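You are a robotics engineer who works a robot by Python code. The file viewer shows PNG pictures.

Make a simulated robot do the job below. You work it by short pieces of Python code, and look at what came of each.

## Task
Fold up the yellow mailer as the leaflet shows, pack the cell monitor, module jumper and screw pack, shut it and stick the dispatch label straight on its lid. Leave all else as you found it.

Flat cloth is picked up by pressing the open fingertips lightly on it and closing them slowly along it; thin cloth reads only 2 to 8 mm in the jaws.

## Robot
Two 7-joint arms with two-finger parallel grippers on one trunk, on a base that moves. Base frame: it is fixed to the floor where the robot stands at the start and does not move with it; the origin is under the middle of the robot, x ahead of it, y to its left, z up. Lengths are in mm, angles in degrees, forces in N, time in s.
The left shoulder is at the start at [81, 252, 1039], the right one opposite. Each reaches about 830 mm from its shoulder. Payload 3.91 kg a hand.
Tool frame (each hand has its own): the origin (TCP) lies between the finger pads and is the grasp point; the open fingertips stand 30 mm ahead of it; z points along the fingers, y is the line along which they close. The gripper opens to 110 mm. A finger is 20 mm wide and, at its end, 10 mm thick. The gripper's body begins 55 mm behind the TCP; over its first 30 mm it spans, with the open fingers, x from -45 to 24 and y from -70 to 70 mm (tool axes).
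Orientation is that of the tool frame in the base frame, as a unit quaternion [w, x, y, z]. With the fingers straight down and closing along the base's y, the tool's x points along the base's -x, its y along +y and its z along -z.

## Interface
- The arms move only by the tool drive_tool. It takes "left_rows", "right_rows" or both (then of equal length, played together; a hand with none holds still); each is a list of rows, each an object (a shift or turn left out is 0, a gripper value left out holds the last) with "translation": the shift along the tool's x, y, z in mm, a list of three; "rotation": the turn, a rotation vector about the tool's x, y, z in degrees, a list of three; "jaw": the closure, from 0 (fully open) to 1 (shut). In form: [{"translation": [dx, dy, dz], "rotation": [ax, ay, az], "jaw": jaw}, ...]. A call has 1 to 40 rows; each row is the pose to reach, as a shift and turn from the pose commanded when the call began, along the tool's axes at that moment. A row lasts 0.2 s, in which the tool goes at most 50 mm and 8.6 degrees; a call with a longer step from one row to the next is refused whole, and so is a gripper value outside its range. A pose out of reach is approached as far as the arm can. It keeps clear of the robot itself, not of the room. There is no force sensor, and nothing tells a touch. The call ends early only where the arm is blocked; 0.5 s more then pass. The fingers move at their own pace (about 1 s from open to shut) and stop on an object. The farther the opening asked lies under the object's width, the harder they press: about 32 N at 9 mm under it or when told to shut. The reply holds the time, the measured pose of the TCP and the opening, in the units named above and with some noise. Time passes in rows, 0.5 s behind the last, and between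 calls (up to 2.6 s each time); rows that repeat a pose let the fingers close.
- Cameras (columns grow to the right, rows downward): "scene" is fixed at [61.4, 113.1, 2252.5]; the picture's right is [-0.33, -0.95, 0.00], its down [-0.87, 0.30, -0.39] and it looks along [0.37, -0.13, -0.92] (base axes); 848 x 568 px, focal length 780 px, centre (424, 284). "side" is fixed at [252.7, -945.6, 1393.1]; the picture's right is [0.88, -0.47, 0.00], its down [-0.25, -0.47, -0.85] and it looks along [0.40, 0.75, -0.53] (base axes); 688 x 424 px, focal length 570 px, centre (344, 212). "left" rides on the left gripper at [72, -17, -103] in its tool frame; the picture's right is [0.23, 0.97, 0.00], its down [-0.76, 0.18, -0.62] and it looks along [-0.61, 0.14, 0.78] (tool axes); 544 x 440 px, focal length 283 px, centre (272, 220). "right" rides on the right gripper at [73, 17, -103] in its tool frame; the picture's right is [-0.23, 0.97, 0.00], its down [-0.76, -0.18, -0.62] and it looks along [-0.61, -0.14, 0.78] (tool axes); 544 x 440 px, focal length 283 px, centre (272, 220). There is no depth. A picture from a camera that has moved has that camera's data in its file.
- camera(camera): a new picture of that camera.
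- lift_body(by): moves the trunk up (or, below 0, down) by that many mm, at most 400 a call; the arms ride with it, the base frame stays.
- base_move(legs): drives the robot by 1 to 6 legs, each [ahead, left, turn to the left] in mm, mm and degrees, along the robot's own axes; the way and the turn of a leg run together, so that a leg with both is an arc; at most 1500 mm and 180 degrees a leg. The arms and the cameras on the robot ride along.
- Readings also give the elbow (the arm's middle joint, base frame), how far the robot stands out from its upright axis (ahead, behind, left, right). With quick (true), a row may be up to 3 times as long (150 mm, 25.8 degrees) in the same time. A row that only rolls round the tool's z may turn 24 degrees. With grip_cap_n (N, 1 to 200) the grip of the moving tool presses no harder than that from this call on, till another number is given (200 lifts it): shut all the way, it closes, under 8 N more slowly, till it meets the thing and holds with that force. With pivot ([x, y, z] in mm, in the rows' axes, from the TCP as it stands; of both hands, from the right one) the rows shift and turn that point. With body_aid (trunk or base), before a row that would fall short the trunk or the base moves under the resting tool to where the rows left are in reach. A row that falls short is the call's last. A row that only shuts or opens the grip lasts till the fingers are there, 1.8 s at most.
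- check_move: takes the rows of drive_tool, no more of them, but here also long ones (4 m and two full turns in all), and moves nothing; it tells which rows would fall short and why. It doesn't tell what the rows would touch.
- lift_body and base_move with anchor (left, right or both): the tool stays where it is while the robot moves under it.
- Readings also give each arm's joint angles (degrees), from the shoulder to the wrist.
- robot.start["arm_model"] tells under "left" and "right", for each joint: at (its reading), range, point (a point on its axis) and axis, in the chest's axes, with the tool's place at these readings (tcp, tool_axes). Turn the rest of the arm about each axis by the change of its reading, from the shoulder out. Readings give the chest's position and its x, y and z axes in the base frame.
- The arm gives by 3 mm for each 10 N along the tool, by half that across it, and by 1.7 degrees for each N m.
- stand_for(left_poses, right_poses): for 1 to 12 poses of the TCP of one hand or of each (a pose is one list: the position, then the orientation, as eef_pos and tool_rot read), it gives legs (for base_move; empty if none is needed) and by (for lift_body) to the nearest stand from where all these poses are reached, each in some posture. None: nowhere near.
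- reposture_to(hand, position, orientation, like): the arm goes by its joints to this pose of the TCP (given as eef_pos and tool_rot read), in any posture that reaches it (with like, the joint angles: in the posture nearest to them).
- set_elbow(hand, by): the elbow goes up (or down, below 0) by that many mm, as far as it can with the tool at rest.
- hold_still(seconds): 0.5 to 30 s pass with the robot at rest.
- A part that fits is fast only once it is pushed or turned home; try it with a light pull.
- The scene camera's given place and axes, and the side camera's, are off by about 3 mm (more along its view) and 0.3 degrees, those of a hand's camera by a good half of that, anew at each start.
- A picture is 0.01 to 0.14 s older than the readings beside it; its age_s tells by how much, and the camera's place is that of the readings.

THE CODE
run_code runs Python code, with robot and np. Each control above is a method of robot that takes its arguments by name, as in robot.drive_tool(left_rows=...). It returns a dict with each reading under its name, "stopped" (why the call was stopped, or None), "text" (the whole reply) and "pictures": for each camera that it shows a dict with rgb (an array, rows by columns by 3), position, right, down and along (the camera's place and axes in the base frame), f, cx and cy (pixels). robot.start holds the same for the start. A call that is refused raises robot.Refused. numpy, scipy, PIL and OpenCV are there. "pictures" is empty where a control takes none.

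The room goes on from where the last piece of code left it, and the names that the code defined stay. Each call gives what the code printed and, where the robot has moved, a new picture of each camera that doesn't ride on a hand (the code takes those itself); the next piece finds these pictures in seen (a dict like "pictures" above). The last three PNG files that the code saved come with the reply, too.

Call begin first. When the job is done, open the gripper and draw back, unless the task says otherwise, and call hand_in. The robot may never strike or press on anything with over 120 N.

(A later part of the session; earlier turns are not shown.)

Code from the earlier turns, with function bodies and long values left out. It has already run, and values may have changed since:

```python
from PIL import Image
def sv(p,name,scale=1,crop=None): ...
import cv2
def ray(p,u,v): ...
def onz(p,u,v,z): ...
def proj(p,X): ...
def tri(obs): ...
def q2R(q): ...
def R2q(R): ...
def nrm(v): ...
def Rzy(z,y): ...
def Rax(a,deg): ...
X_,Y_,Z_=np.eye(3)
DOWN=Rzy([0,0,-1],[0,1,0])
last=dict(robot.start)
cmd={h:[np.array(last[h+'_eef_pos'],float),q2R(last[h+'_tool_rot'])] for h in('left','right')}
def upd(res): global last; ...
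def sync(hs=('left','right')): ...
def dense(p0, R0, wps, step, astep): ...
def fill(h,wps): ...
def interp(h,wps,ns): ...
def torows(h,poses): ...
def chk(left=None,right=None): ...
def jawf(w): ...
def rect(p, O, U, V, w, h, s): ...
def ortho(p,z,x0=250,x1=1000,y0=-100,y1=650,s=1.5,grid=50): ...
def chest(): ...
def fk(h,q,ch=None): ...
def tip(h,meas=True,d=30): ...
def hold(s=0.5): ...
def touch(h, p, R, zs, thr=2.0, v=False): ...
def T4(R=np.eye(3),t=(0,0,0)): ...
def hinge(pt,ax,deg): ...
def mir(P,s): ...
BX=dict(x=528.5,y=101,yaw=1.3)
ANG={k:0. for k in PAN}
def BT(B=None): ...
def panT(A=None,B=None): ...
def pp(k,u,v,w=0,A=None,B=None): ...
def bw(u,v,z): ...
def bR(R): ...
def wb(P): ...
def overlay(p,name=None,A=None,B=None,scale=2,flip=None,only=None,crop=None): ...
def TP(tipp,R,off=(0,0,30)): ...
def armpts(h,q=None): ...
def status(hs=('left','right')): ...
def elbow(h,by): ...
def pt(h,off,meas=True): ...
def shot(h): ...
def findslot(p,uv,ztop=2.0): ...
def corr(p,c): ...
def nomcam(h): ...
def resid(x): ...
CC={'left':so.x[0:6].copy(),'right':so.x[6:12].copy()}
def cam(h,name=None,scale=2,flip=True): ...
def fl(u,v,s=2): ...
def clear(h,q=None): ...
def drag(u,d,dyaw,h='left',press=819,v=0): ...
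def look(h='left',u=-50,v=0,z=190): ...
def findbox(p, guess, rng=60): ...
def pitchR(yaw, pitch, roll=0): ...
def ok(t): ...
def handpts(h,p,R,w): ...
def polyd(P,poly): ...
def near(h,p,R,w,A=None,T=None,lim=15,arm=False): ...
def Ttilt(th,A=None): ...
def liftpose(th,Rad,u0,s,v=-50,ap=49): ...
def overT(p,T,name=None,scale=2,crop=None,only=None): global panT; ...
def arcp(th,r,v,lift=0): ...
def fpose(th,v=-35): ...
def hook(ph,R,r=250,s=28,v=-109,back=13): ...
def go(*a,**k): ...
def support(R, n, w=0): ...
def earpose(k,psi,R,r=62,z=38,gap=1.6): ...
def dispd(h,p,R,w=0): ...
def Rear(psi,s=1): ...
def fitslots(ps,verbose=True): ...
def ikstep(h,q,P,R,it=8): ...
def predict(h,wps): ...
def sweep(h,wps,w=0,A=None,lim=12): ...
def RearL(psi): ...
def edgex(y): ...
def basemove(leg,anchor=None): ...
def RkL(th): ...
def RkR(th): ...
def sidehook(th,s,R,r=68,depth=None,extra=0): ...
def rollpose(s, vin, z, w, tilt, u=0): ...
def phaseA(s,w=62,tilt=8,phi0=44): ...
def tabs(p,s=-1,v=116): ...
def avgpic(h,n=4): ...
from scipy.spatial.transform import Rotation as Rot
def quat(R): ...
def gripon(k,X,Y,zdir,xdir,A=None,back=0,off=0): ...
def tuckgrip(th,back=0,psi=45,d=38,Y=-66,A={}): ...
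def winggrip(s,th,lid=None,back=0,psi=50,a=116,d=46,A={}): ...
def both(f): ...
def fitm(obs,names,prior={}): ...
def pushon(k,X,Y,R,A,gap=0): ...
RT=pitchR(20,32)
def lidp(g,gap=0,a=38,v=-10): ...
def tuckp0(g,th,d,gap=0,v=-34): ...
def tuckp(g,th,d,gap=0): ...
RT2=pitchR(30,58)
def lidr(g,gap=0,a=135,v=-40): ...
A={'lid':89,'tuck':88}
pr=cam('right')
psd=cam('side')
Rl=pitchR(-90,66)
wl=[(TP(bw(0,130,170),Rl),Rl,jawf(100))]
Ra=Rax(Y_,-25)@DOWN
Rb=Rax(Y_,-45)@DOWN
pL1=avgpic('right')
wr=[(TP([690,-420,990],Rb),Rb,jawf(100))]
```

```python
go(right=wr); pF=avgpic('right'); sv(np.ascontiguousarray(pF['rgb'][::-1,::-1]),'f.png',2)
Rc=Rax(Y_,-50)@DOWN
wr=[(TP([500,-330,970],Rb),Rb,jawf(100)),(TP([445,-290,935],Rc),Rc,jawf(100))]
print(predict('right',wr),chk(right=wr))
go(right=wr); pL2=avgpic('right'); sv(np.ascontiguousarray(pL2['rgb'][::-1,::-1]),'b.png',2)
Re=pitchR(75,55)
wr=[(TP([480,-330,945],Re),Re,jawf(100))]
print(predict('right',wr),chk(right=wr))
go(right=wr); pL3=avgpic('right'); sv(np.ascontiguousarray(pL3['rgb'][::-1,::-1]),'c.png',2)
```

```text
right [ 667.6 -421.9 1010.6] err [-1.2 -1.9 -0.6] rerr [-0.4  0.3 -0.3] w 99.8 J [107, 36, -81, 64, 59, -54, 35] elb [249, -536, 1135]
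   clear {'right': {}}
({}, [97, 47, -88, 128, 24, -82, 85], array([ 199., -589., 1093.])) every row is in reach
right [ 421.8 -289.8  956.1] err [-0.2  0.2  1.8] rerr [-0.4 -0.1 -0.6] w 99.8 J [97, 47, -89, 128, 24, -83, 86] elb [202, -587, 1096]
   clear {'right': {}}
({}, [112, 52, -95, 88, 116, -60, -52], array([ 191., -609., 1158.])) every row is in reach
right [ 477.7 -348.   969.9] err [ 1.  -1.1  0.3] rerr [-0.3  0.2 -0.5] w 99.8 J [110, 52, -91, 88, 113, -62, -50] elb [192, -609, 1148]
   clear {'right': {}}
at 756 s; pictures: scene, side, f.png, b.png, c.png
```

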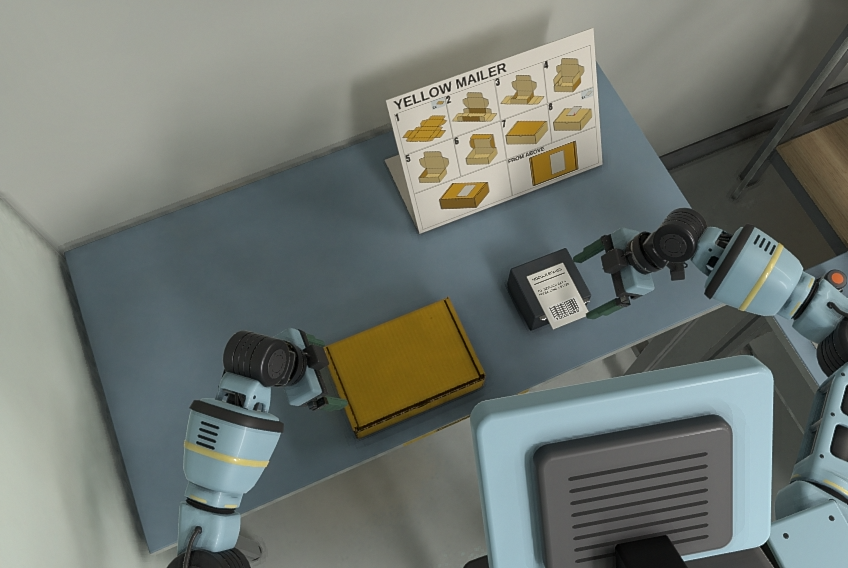

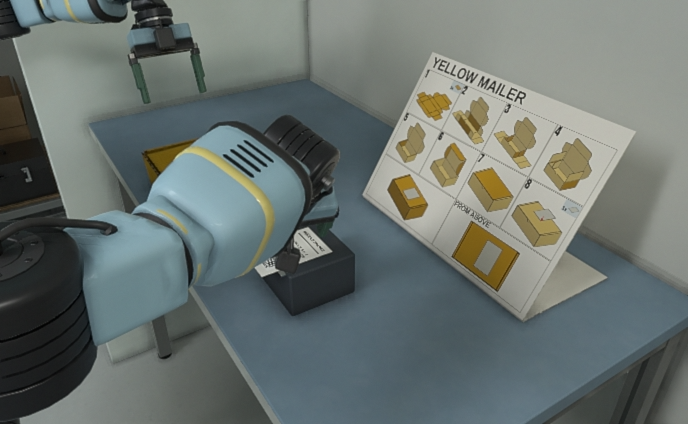

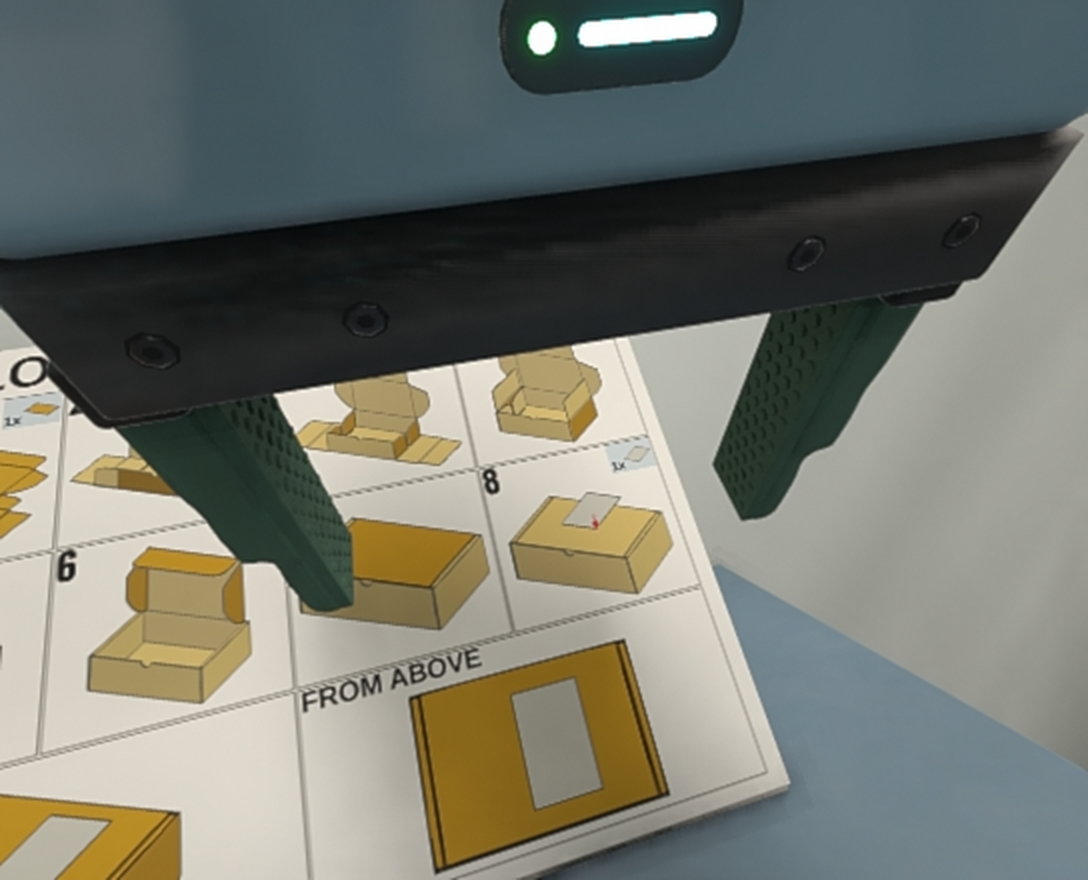

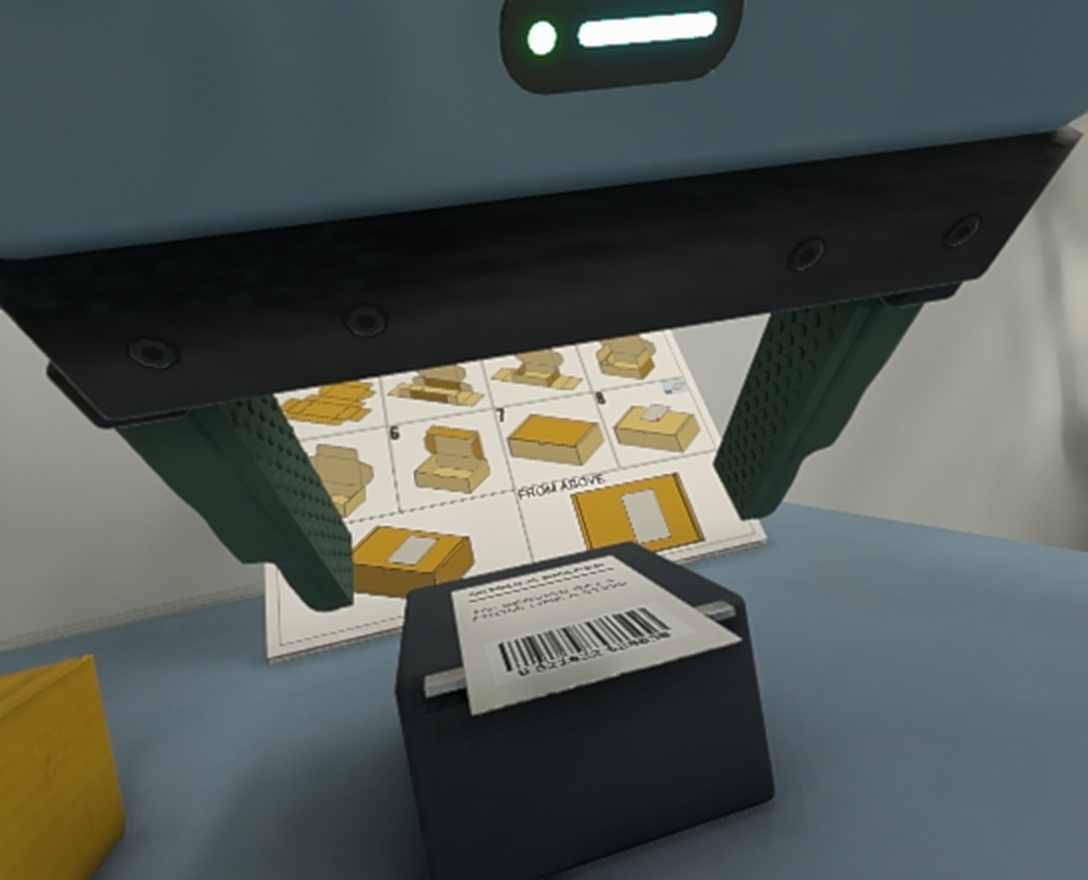

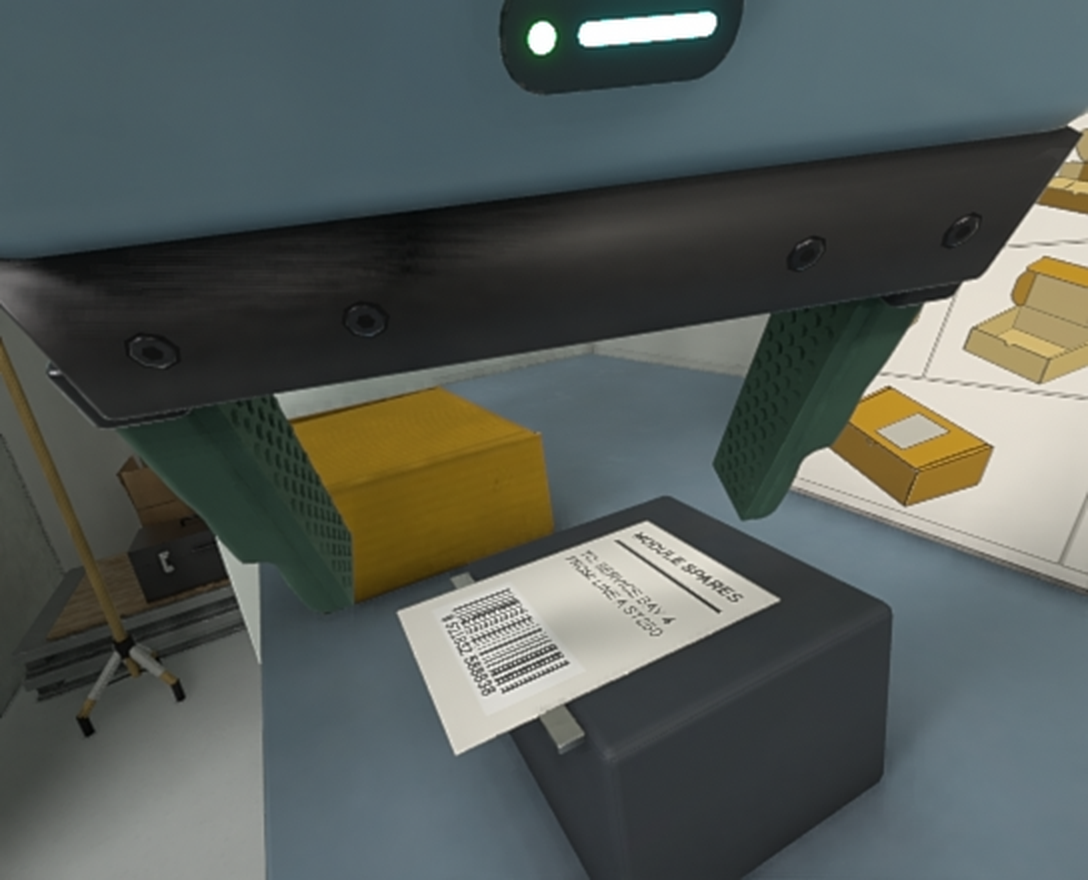

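```python
def triN(obs):
    A=np.zeros((3,3));b=np.zeros(3)
    for p,(a,c) in obs:
        u,v=fl(a,c); d=p['along']+p['right']*(u-p['cx'])/p['f']+p['down']*(v-p['cy'])/p['f']; d=d/np.linalg.norm(d)
        M=np.eye(3)-np.outer(d,d); A+=M; b+=M@p['position']
    X=np.linalg.solve(A,b)
    return X,[np.round(proj(p,X[None])[0]-fl(*q),1).tolist() for p,q in obs]
C={'farL':[(pL1,(420,603)),(pL2,(452,591)),(pL3,(648,521))],'farR':[(pL1,(597,556)),(pL2,(613,556)),(pL3,(780,600))],
'nearL':[(pL2,(471,714)),(pL3,(397,611))],'nearR':[(pL1,(746,817)),(pL2,(742,638)),(pL3,(456,754))],
'barL':[(pL2,(425,685)),(pL1,(403,832))],'barR':[(pL1,(735,722)),(pL2,(735,610)),(pL3,(561,743))]}
LC={}
for k,o in C.items(): LC[k],r=triN(o); print(k,LC[k].round(1),r)
H=cv2.getPerspectiveTransform(np.float32([(409,697),(625,640),(669,795),(435,873)]),np.float32([(126.2,82.5),(-126.2,82.5),(-126.2,-82.5),(126.2,-82.5)]))
print(cv2.perspectiveTransform(np.float32([[(511,695),(576,677),(603,789),(534,810)]]),H).round(1))
```

```text
farL [ 554.2 -256.6  895.9] [[-0.3, -1.0], [0.0, -0.0], [-0.4, 0.9]]
farR [ 557.6 -332.9  896. ] [[-0.2, -1.7], [0.2, 0.7], [-1.1, 0.9]]
nearL [ 439.8 -262.8  895.4] [[0.1, 0.2], [0.0, -0.2]]
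nearR [ 444.9 -338.9  895.7] [[-1.2, -2.1], [0.3, 0.5], [-1.4, 1.0]]
barL [ 468.3 -249.4  893.1] [[-0.2, 0.0], [0.2, -0.1]]
barR [ 470.2 -349.3  894.6] [[-0.2, -3.2], [0.8, 2.2], [-1.8, -0.6]]
[[[ 18.   57.1]
  [-58.3  57.3]
  [-57.4 -57.9]
  [ 18.9 -56.8]]]
at 756 s; pictures: none, as the robot has not moved
```

```python
def labR(yaw,pitch=0,roll=0):
    R0=np.c_[[0,-1,0],[0,0,-1],[1,0,0]].astype(float)
    return Rax(Z_,yaw)@Rax(Y_,pitch)@Rax(X_,roll)@R0
NE=np.array([442.4,-300.9,896.0]); RA=labR(3.1); ax=RA[:,2]
Rm_=labR(35,25)
wr=[(TP([430,-330,975],Rm_),Rm_,jawf(30)),(TP(NE-ax*45+[0,0,35],RA),RA,jawf(30)),(TP(NE-ax*20,RA),RA,jawf(30))]
wg=[(TP(NE+ax*19,RA),RA,jawf(30))]
RP=labR(BX['yaw'],10)
wp=[(TP(NE+ax*0+[0,0,40],RA),RA,1.0),(TP(bw(-38,-19.7,125),RP),RP,1.0),(TP(bw(-38,-19.7,95),RP),RP,1.0)]
print(sweep('right',wr,30,lim=30),predict('right',wr),predict('right',wr+wg),predict('right',wr+wg+wp)); print(chk(right=wr+wg+wp))
```

```text
{} ({'bench2': 29, 'table': 38}, [58, 49, -80, 122, -52, -71, 10], array([  99., -596.,  967.])) ({'bench2': 29, 'table': 6, 'disp': 57}, [61, 46, -79, 116, -49, -67, 10], array([ 117., -585.,  967.])) ({'bench2': 29, 'table': 6, 'disp': 57}, [66, -2, -82, 95, -37, -86, -11], array([ 187., -325.,  921.]))
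every row is in reach
at 756 s; pictures: scene, side
```

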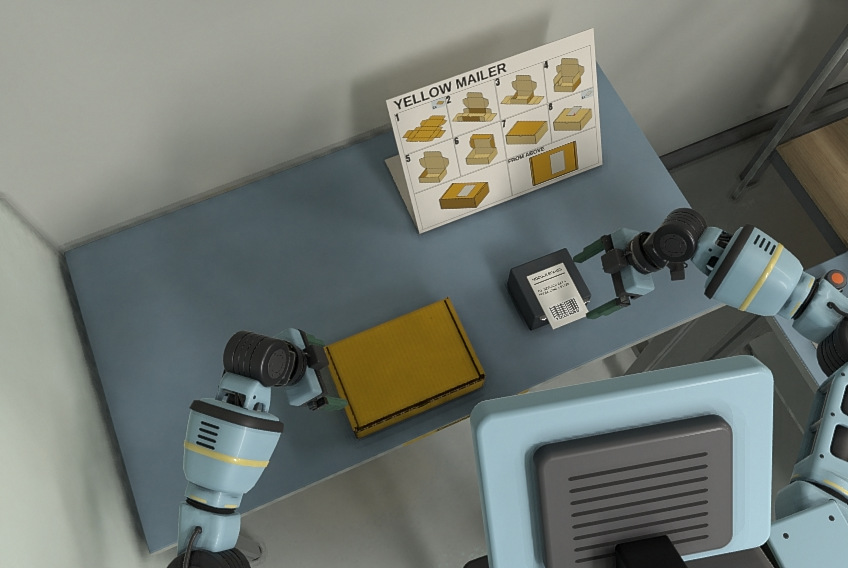

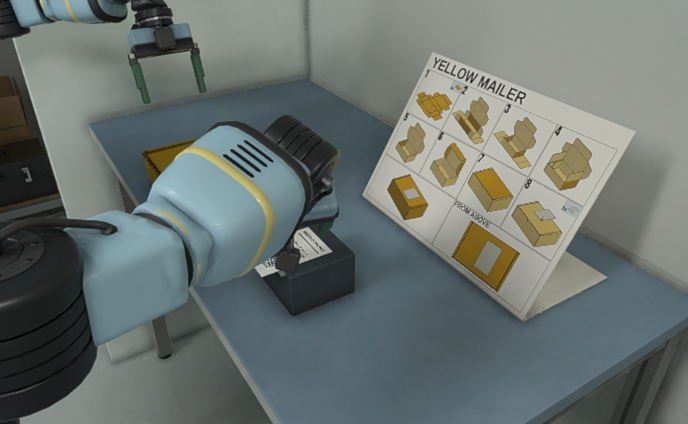

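```python
go(right=wr[:1],step=25)
print(predict('right',wr[1:]))
go(right=wr[1:2],step=20)
print(predict('right',wr[2:]+wg))
```

```text
right [ 407.1 -345.8  989.8] err [-0.6 -0.2  2.1] rerr [-0.3  0.  -0.3] w 30.0 J [95, 74, -88, 130, 26, -26, -34] elb [72, -675, 1128]
   clear {'right': {}}
({'bench2': 28, 'table': 38}, [56, 49, -79, 122, -52, -70, 9], array([  95., -595.,  963.]))
right [ 367.7 -303.5  931.1] err [0.2 1.5 0.1] rerr [-0.3 -0.2 -0.5] w 30.0 J [56, 51, -78, 130, -50, -74, 4] elb [91, -607, 974]
   clear {'right': {'bench2': 28}}
({'table': 6, 'bench2': 30, 'disp': 57}, [59, 46, -77, 116, -49, -66, 10], array([ 113., -584.,  963.]))
at 761 s; pictures: scene, side
```

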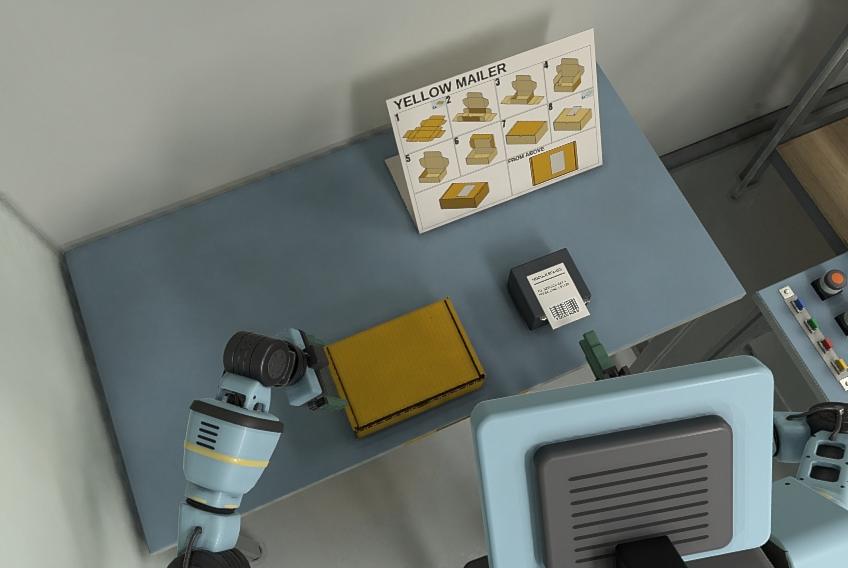

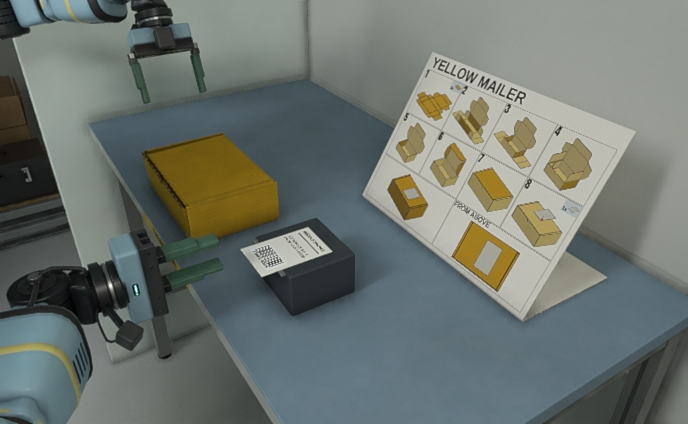

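```python
elbow('right',60)
go(right=wr[2:],step=12); hold(0.5)
pr=cam('right','a.png')
go(right=wg,step=8); hold(0.5)
pr=cam('right'); psd=cam('side')
def marks(p,pts,name,scale=2,crop=None):
    im=cv2.resize(p['rgb'],None,fx=scale,fy=scale,interpolation=cv2.INTER_CUBIC)
    for i in range(len(pts)):
        for q in proj(p,np.linspace(pts[i],pts[(i+1)%len(pts)],20))*scale: cv2.circle(im,(int(q[0]),int(q[1])),1,(255,0,0),-1)
    if p['f']<300: im=np.ascontiguousarray(im[::-1,::-1])
    if crop: im=im[int(crop[1]*scale):int(crop[3]*scale),int(crop[0]*scale):int(crop[2]*scale)]
    Image.fromarray(im).save(name)
LP=[LC[k] for k in('nearL','nearR','farR','farL')]
marks(pr,LP,'r.png'); marks(psd,LP,'s.png',5,(180,190,380,340))
```

```text
right [ 368.  -303.8  930.8] err [ 0.5  1.2 -0.2] rerr [-0.4 -0.2 -0.3] w 30.0 J [80, 51, -105, 131, -46, -86, 14] elb [152, -609, 1028]
   clear {'right': {'bench2': 67}}
right [ 392.8 -304.1  896.9] err [ 0.3 -0.5  0.9] rerr [-0.4 -0.2 -0.3] w 30.0 J [79, 48, -106, 122, -47, -83, 19] elb [159, -593, 1016]
   clear {'right': {'table': 38, 'bench2': 68}}
right [ 431.9 -303.   898.4] err [ 0.5 -1.5  2.4] rerr [-0.4 -0.2 -0.3] w 30.0 J [81, 46, -104, 116, -44, -78, 21] elb [168, -587, 1024]
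   clear {'right': {'table': 7, 'disp': 56}}
at 766 s; pictures: scene, side, a.png, r.png, s.png
```

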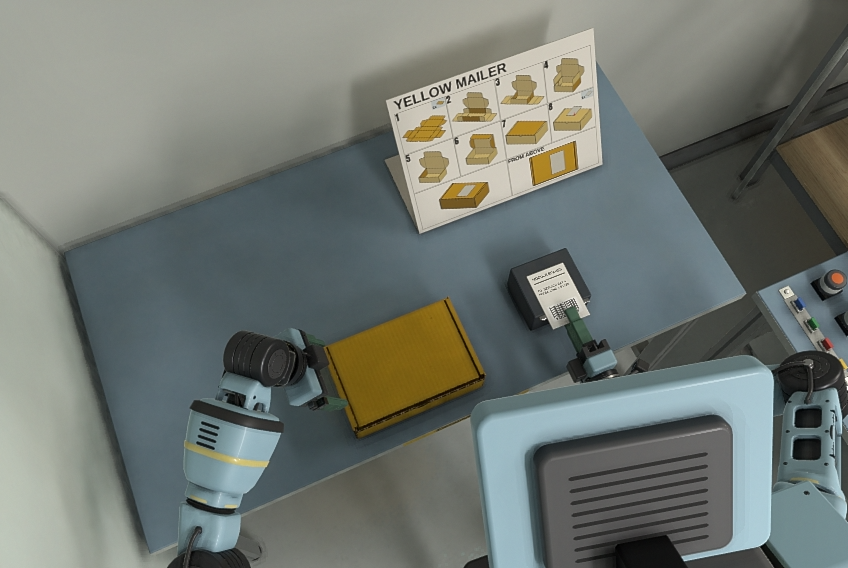

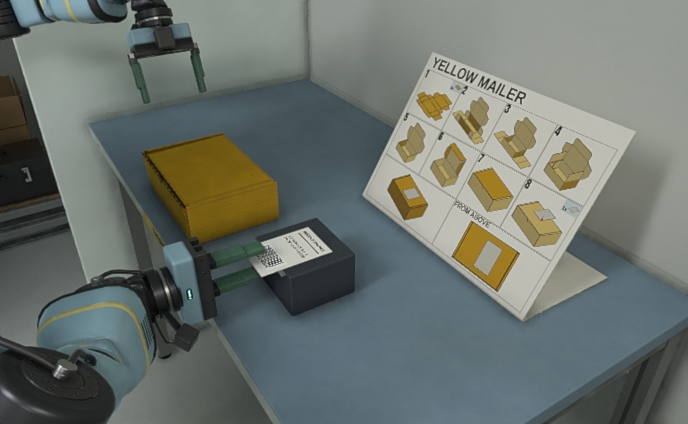

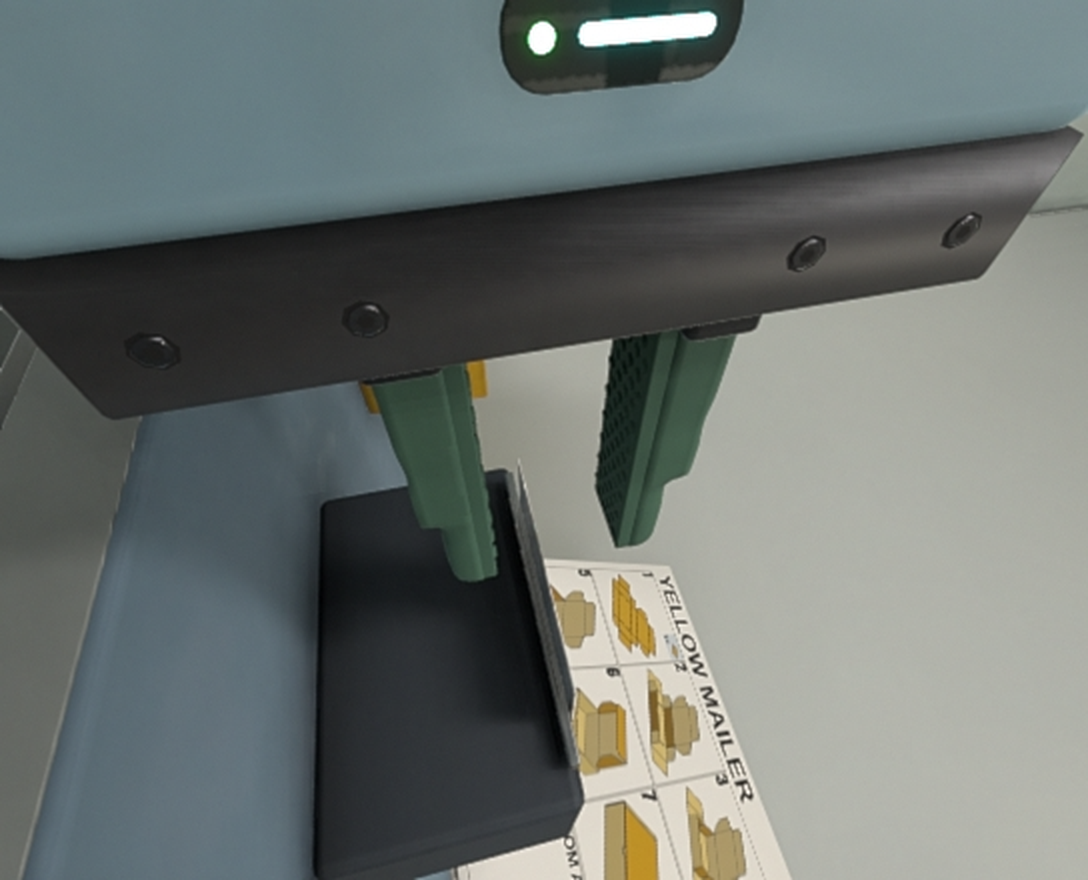

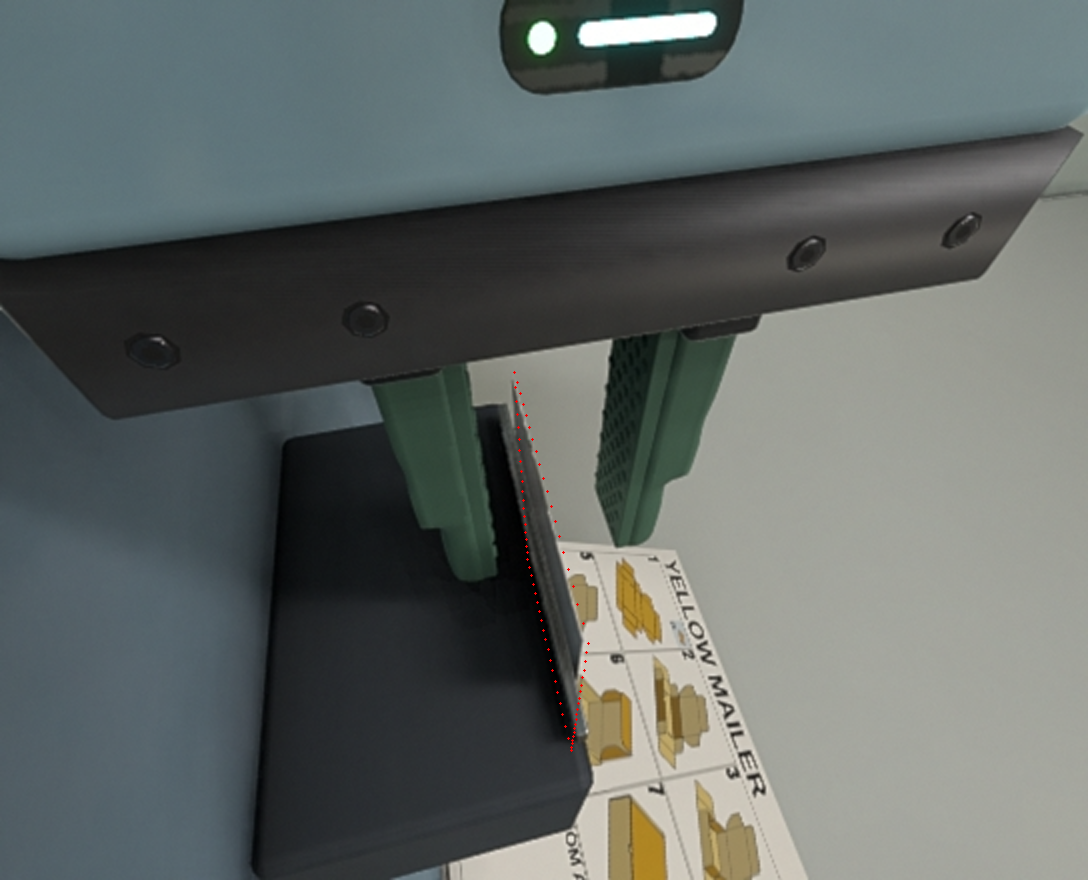

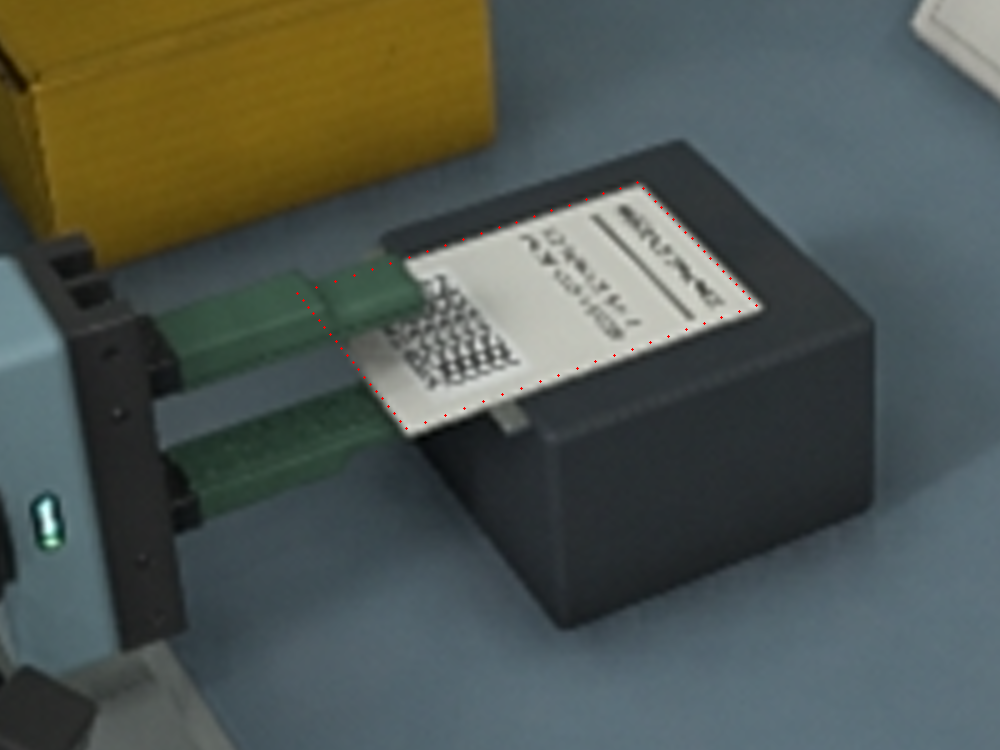

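```python
def toolpose(h):
    q=last[h+'_tool_rot']; return np.array(last[h+'_eef_pos']),Rot.from_quat([q[1],q[2],q[3],q[0]]).as_matrix()
res=robot.camera(camera='right'); upd(res); p=corr(res['pictures']['right'],CC['right']); P,R=toolpose('right')
for q in [(513,381),(582,643)]:
    o,d=ray(p,*fl(*q)); o=R.T@(o-P); d=R.T@d; t=(11-o[2])/d[2]; print((o+t*d).round(1))
print(P,cmd['right'][0])
```

```text
[-37.2   3.2  11. ]
[36.5  3.9 11. ]
[ 431.5 -302.9  898. ] [ 431.4 -301.5  896. ]
at 766 s; pictures: none, as the robot has not moved
```

```python
P0=cmd['right'][0]+[0,0.5,-3.0]
go(right=[(P0,RA,jawf(14))],step=3); hold(0.7); status(['right'])
pr=cam('right','a.png')
go(right=[(None,None,1.0)],grip_cap_n=200); hold(0.7); status(['right'])
pr=cam('right','b.png'); psd=cam('side'); marks(psd,LP,'s.png',5,(180,190,380,340))
```

```text
right [ 432.9 -301.5  892.1] err [ 1.5 -0.5 -0.9] rerr [-0.4 -0.2 -0.3] w 13.6 J [81, 46, -104, 115, -44, -78, 21] elb [170, -584, 1020]
   clear {'right': {'table': 3, 'disp': 55}}
right [ 432.8 -301.4  892.2] err [ 1.4 -0.4 -0.8] rerr [-0.4 -0.2 -0.3] w 13.6 J [81, 46, -104, 115, -44, -78, 21] elb [170, -584, 1020]
   clear {'right': {'table': 3, 'disp': 55}}
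right [ 432.5 -302.1  895.3] err [ 1.1 -1.1  2.3] rerr [-0.3 -0.3 -0.3] w 0.2 J [81, 46, -104, 115, -44, -78, 21] elb [172, -585, 1020]
   clear {'right': {'table': 4, 'disp': 55}}
right [ 432.5 -302.1  895.3] err [ 1.1 -1.1  2.3] rerr [-0.  -0.3 -0.3] w 0.2 J [81, 46, -104, 115, -44, -78, 21] elb [172, -585, 1020]
   clear {'right': {'table': 4, 'disp': 54}}
at 768 s; pictures: scene, side, a.png, b.png, s.png
```

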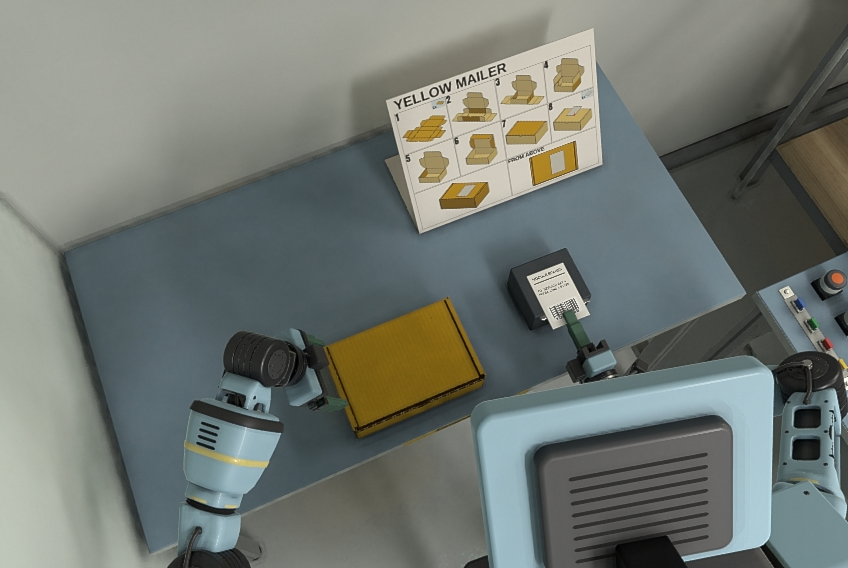

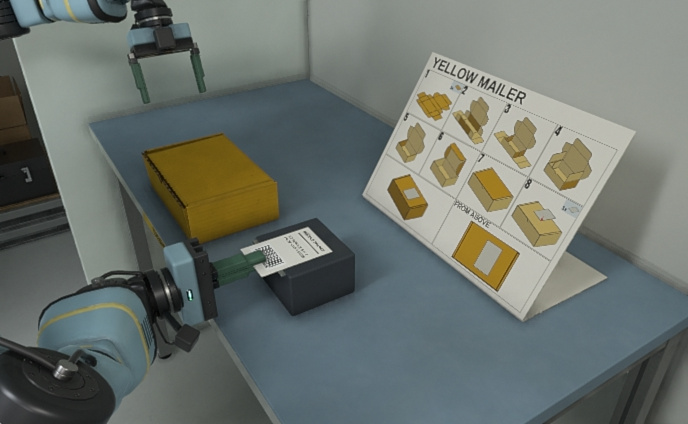

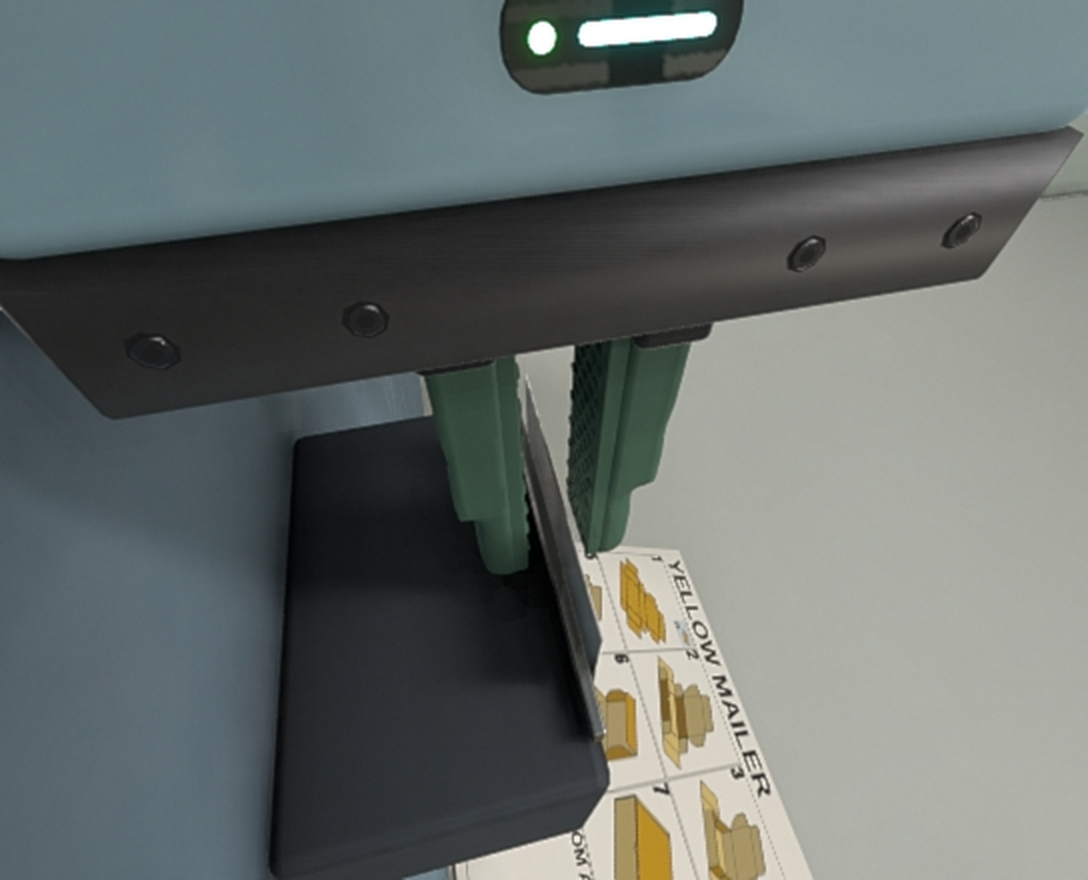

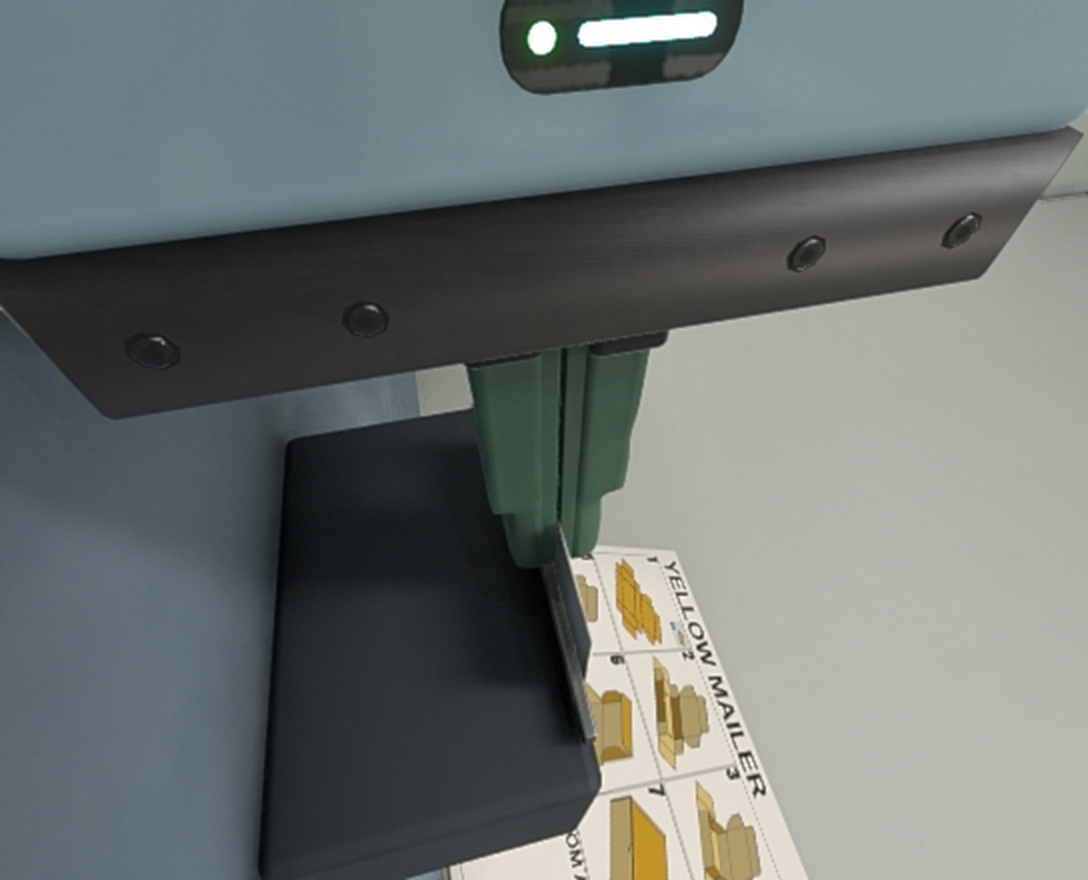

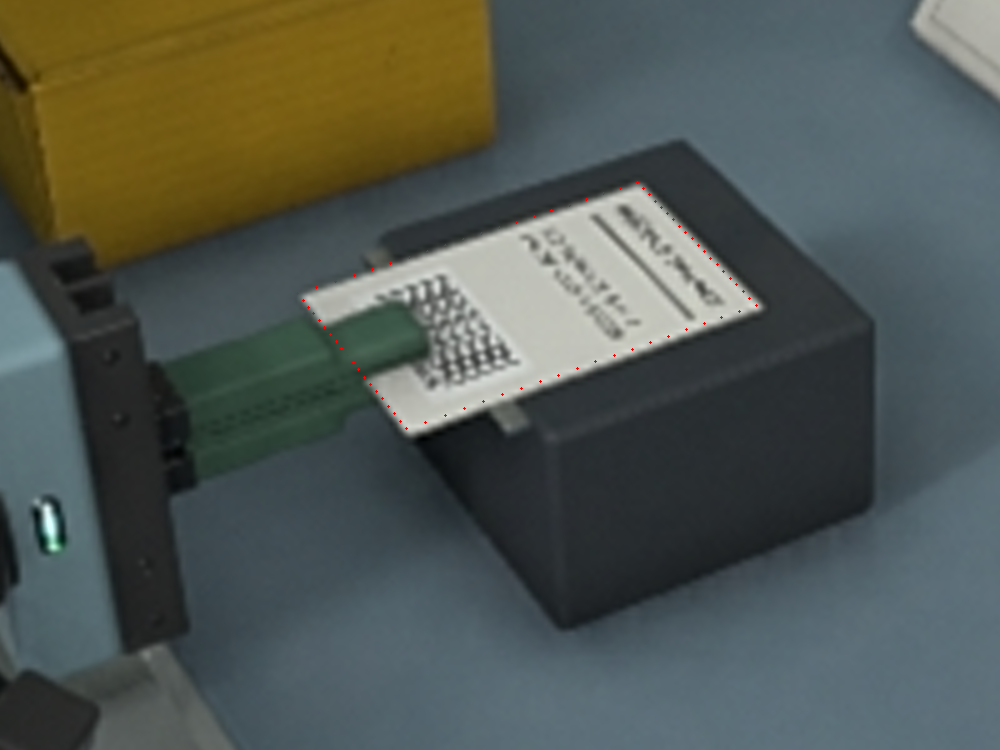

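```python
P0=cmd['right'][0].copy()
go(right=[(P0+[0,0,2.5],RA,None)],step=2)
go(right=[(P0+[0,0,5]-ax*3,RA,None),(P0+[0,0,9]-ax*8,RA,None)],step=2); hold(0.5); status(['right'])
pr=cam('right','b.png'); psd=cam('side'); marks(psd,LP,'s.png',5,(180,190,380,340))
```

```text
right [ 433.  -301.   896.1] err [ 1.6 -0.   0.6] rerr [-0.3 -0.  -0.2] w 0.2 J [81, 46, -104, 116, -44, -78, 21] elb [174, -586, 1023]
   clear {'right': {'table': 6, 'disp': 57}}
right [ 422.9 -301.9  903. ] err [-0.5 -0.5  1. ] rerr [-0.4 -0.2 -0.3] w 0.2 J [81, 47, -104, 118, -44, -79, 20] elb [167, -588, 1023]
   clear {'right': {'table': 14, 'disp': 66}}
right [ 423.  -301.9  902.8] err [-0.4 -0.5  0.8] rerr [-0.4 -0.2 -0.3] w 0.2 J [81, 47, -104, 118, -44, -79, 20] elb [167, -588, 1023]
   clear {'right': {'table': 14, 'disp': 66}}
at 771 s; pictures: scene, side, b.png, s.png
```

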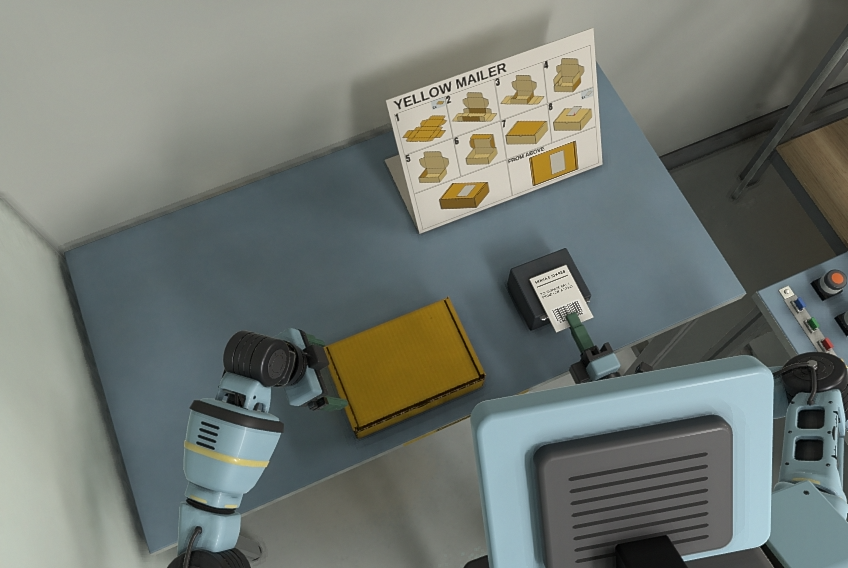

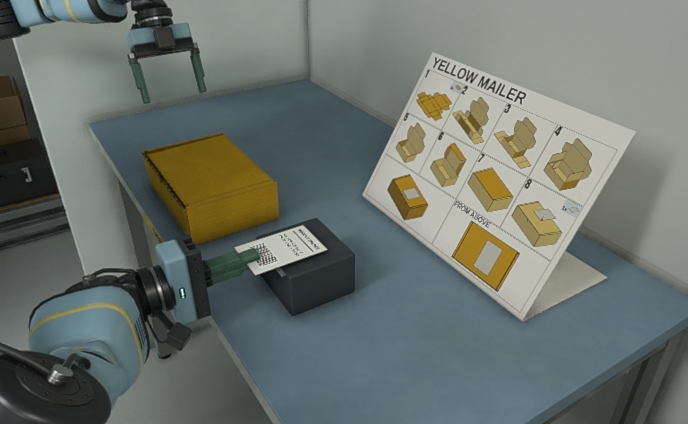

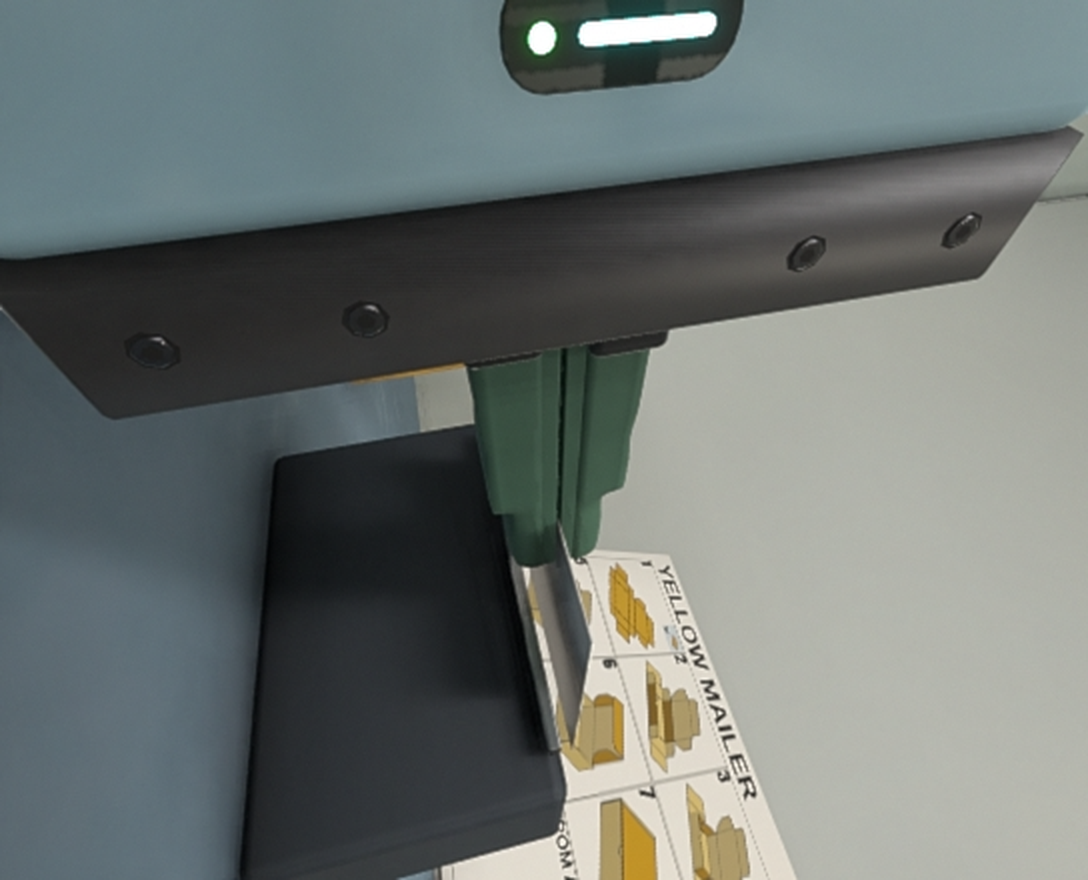

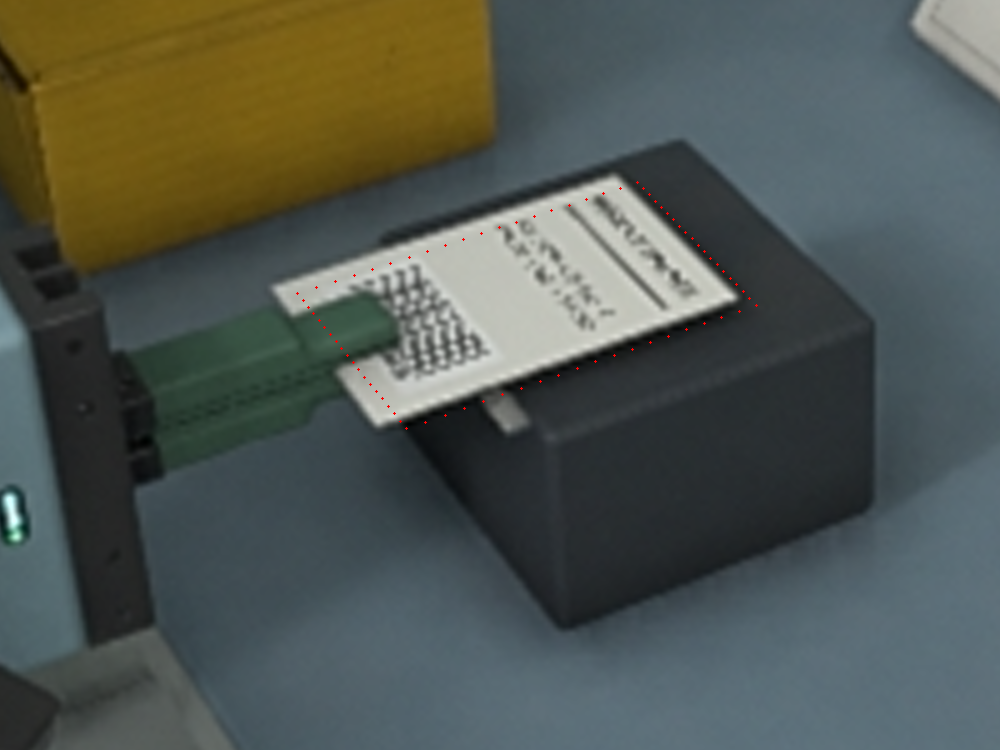

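```python
go(right=[(P0+[0,0,60]-ax*20,RA,None)],step=15)
Rl=pitchR(-90,72)
wl=[(TP(bw(0,45,175),Rl),Rl,jawf(108))]
print(predict('left',wl))
go(left=wl); hold(0.5)
pl=avgpic('left'); overlay(pl,'l.png',only=['lid','front','spL','spR'])
def boxortho(p,z,s=4.0,u0=-105,u1=100,v0=-140,v1=140):
    U,V=np.meshgrid(np.arange(u1,u0,-1/s),np.arange(v1,v0,-1/s),indexing='ij'); T=BT()
    P=np.stack([T[0,0]*U+T[0,1]*V+T[0,3],T[1,0]*U+T[1,1]*V+T[1,3],np.full(U.shape,820.+z)],-1)
    q=proj(p,P.reshape(-1,3)).reshape(U.shape+(2,)).astype(np.float32)
    im=cv2.remap(p['rgb'],q[...,0]-0.5,q[...,1]-0.5,cv2.INTER_CUBIC)
    return im
def grid(im,s=4.0,u1=100,v1=140,pts=()):
    im=im.copy()
    for u,v in pts: cv2.drawMarker(im,(int(round((v1-v)*s)),int(round((u1-u)*s))),(255,0,0),cv2.MARKER_CROSS,14,1)
    return im
REF=[(a*82.4,b*126.2) for a in(-1,1) for b in(-1,1)]+[(a*57,-19.7+b*38) for a in(-1,1) for b in(-1,1)]+[(-82.7,0),(82.7,0)]
sv(grid(boxortho(pl,79),pts=REF),'o.png',1)
```

```text
right [ 410.8 -303.5  953.9] err [-0.6 -1.4  0.9] rerr [-0.5 -0.  -0.4] w 0.2 J [85, 50, -102, 128, -39, -81, 14] elb [165, -601, 1046]
   clear {'right': {'table': 66}}
({}, [106, 40, -71, 89, 95, -89, -38], array([ 238.,  330., 1137.]))
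left [ 467.9   70.2 1024.3] err [ 0.7 -0.9  0.8] rerr [ 0.2  0.2 -0.1] w 107.6 J [107, 40, -72, 88, 95, -89, -38] elb [240, 327, 1140]
   clear {'left': {}}
at 774 s; pictures: scene, side, l.png, o.png
```

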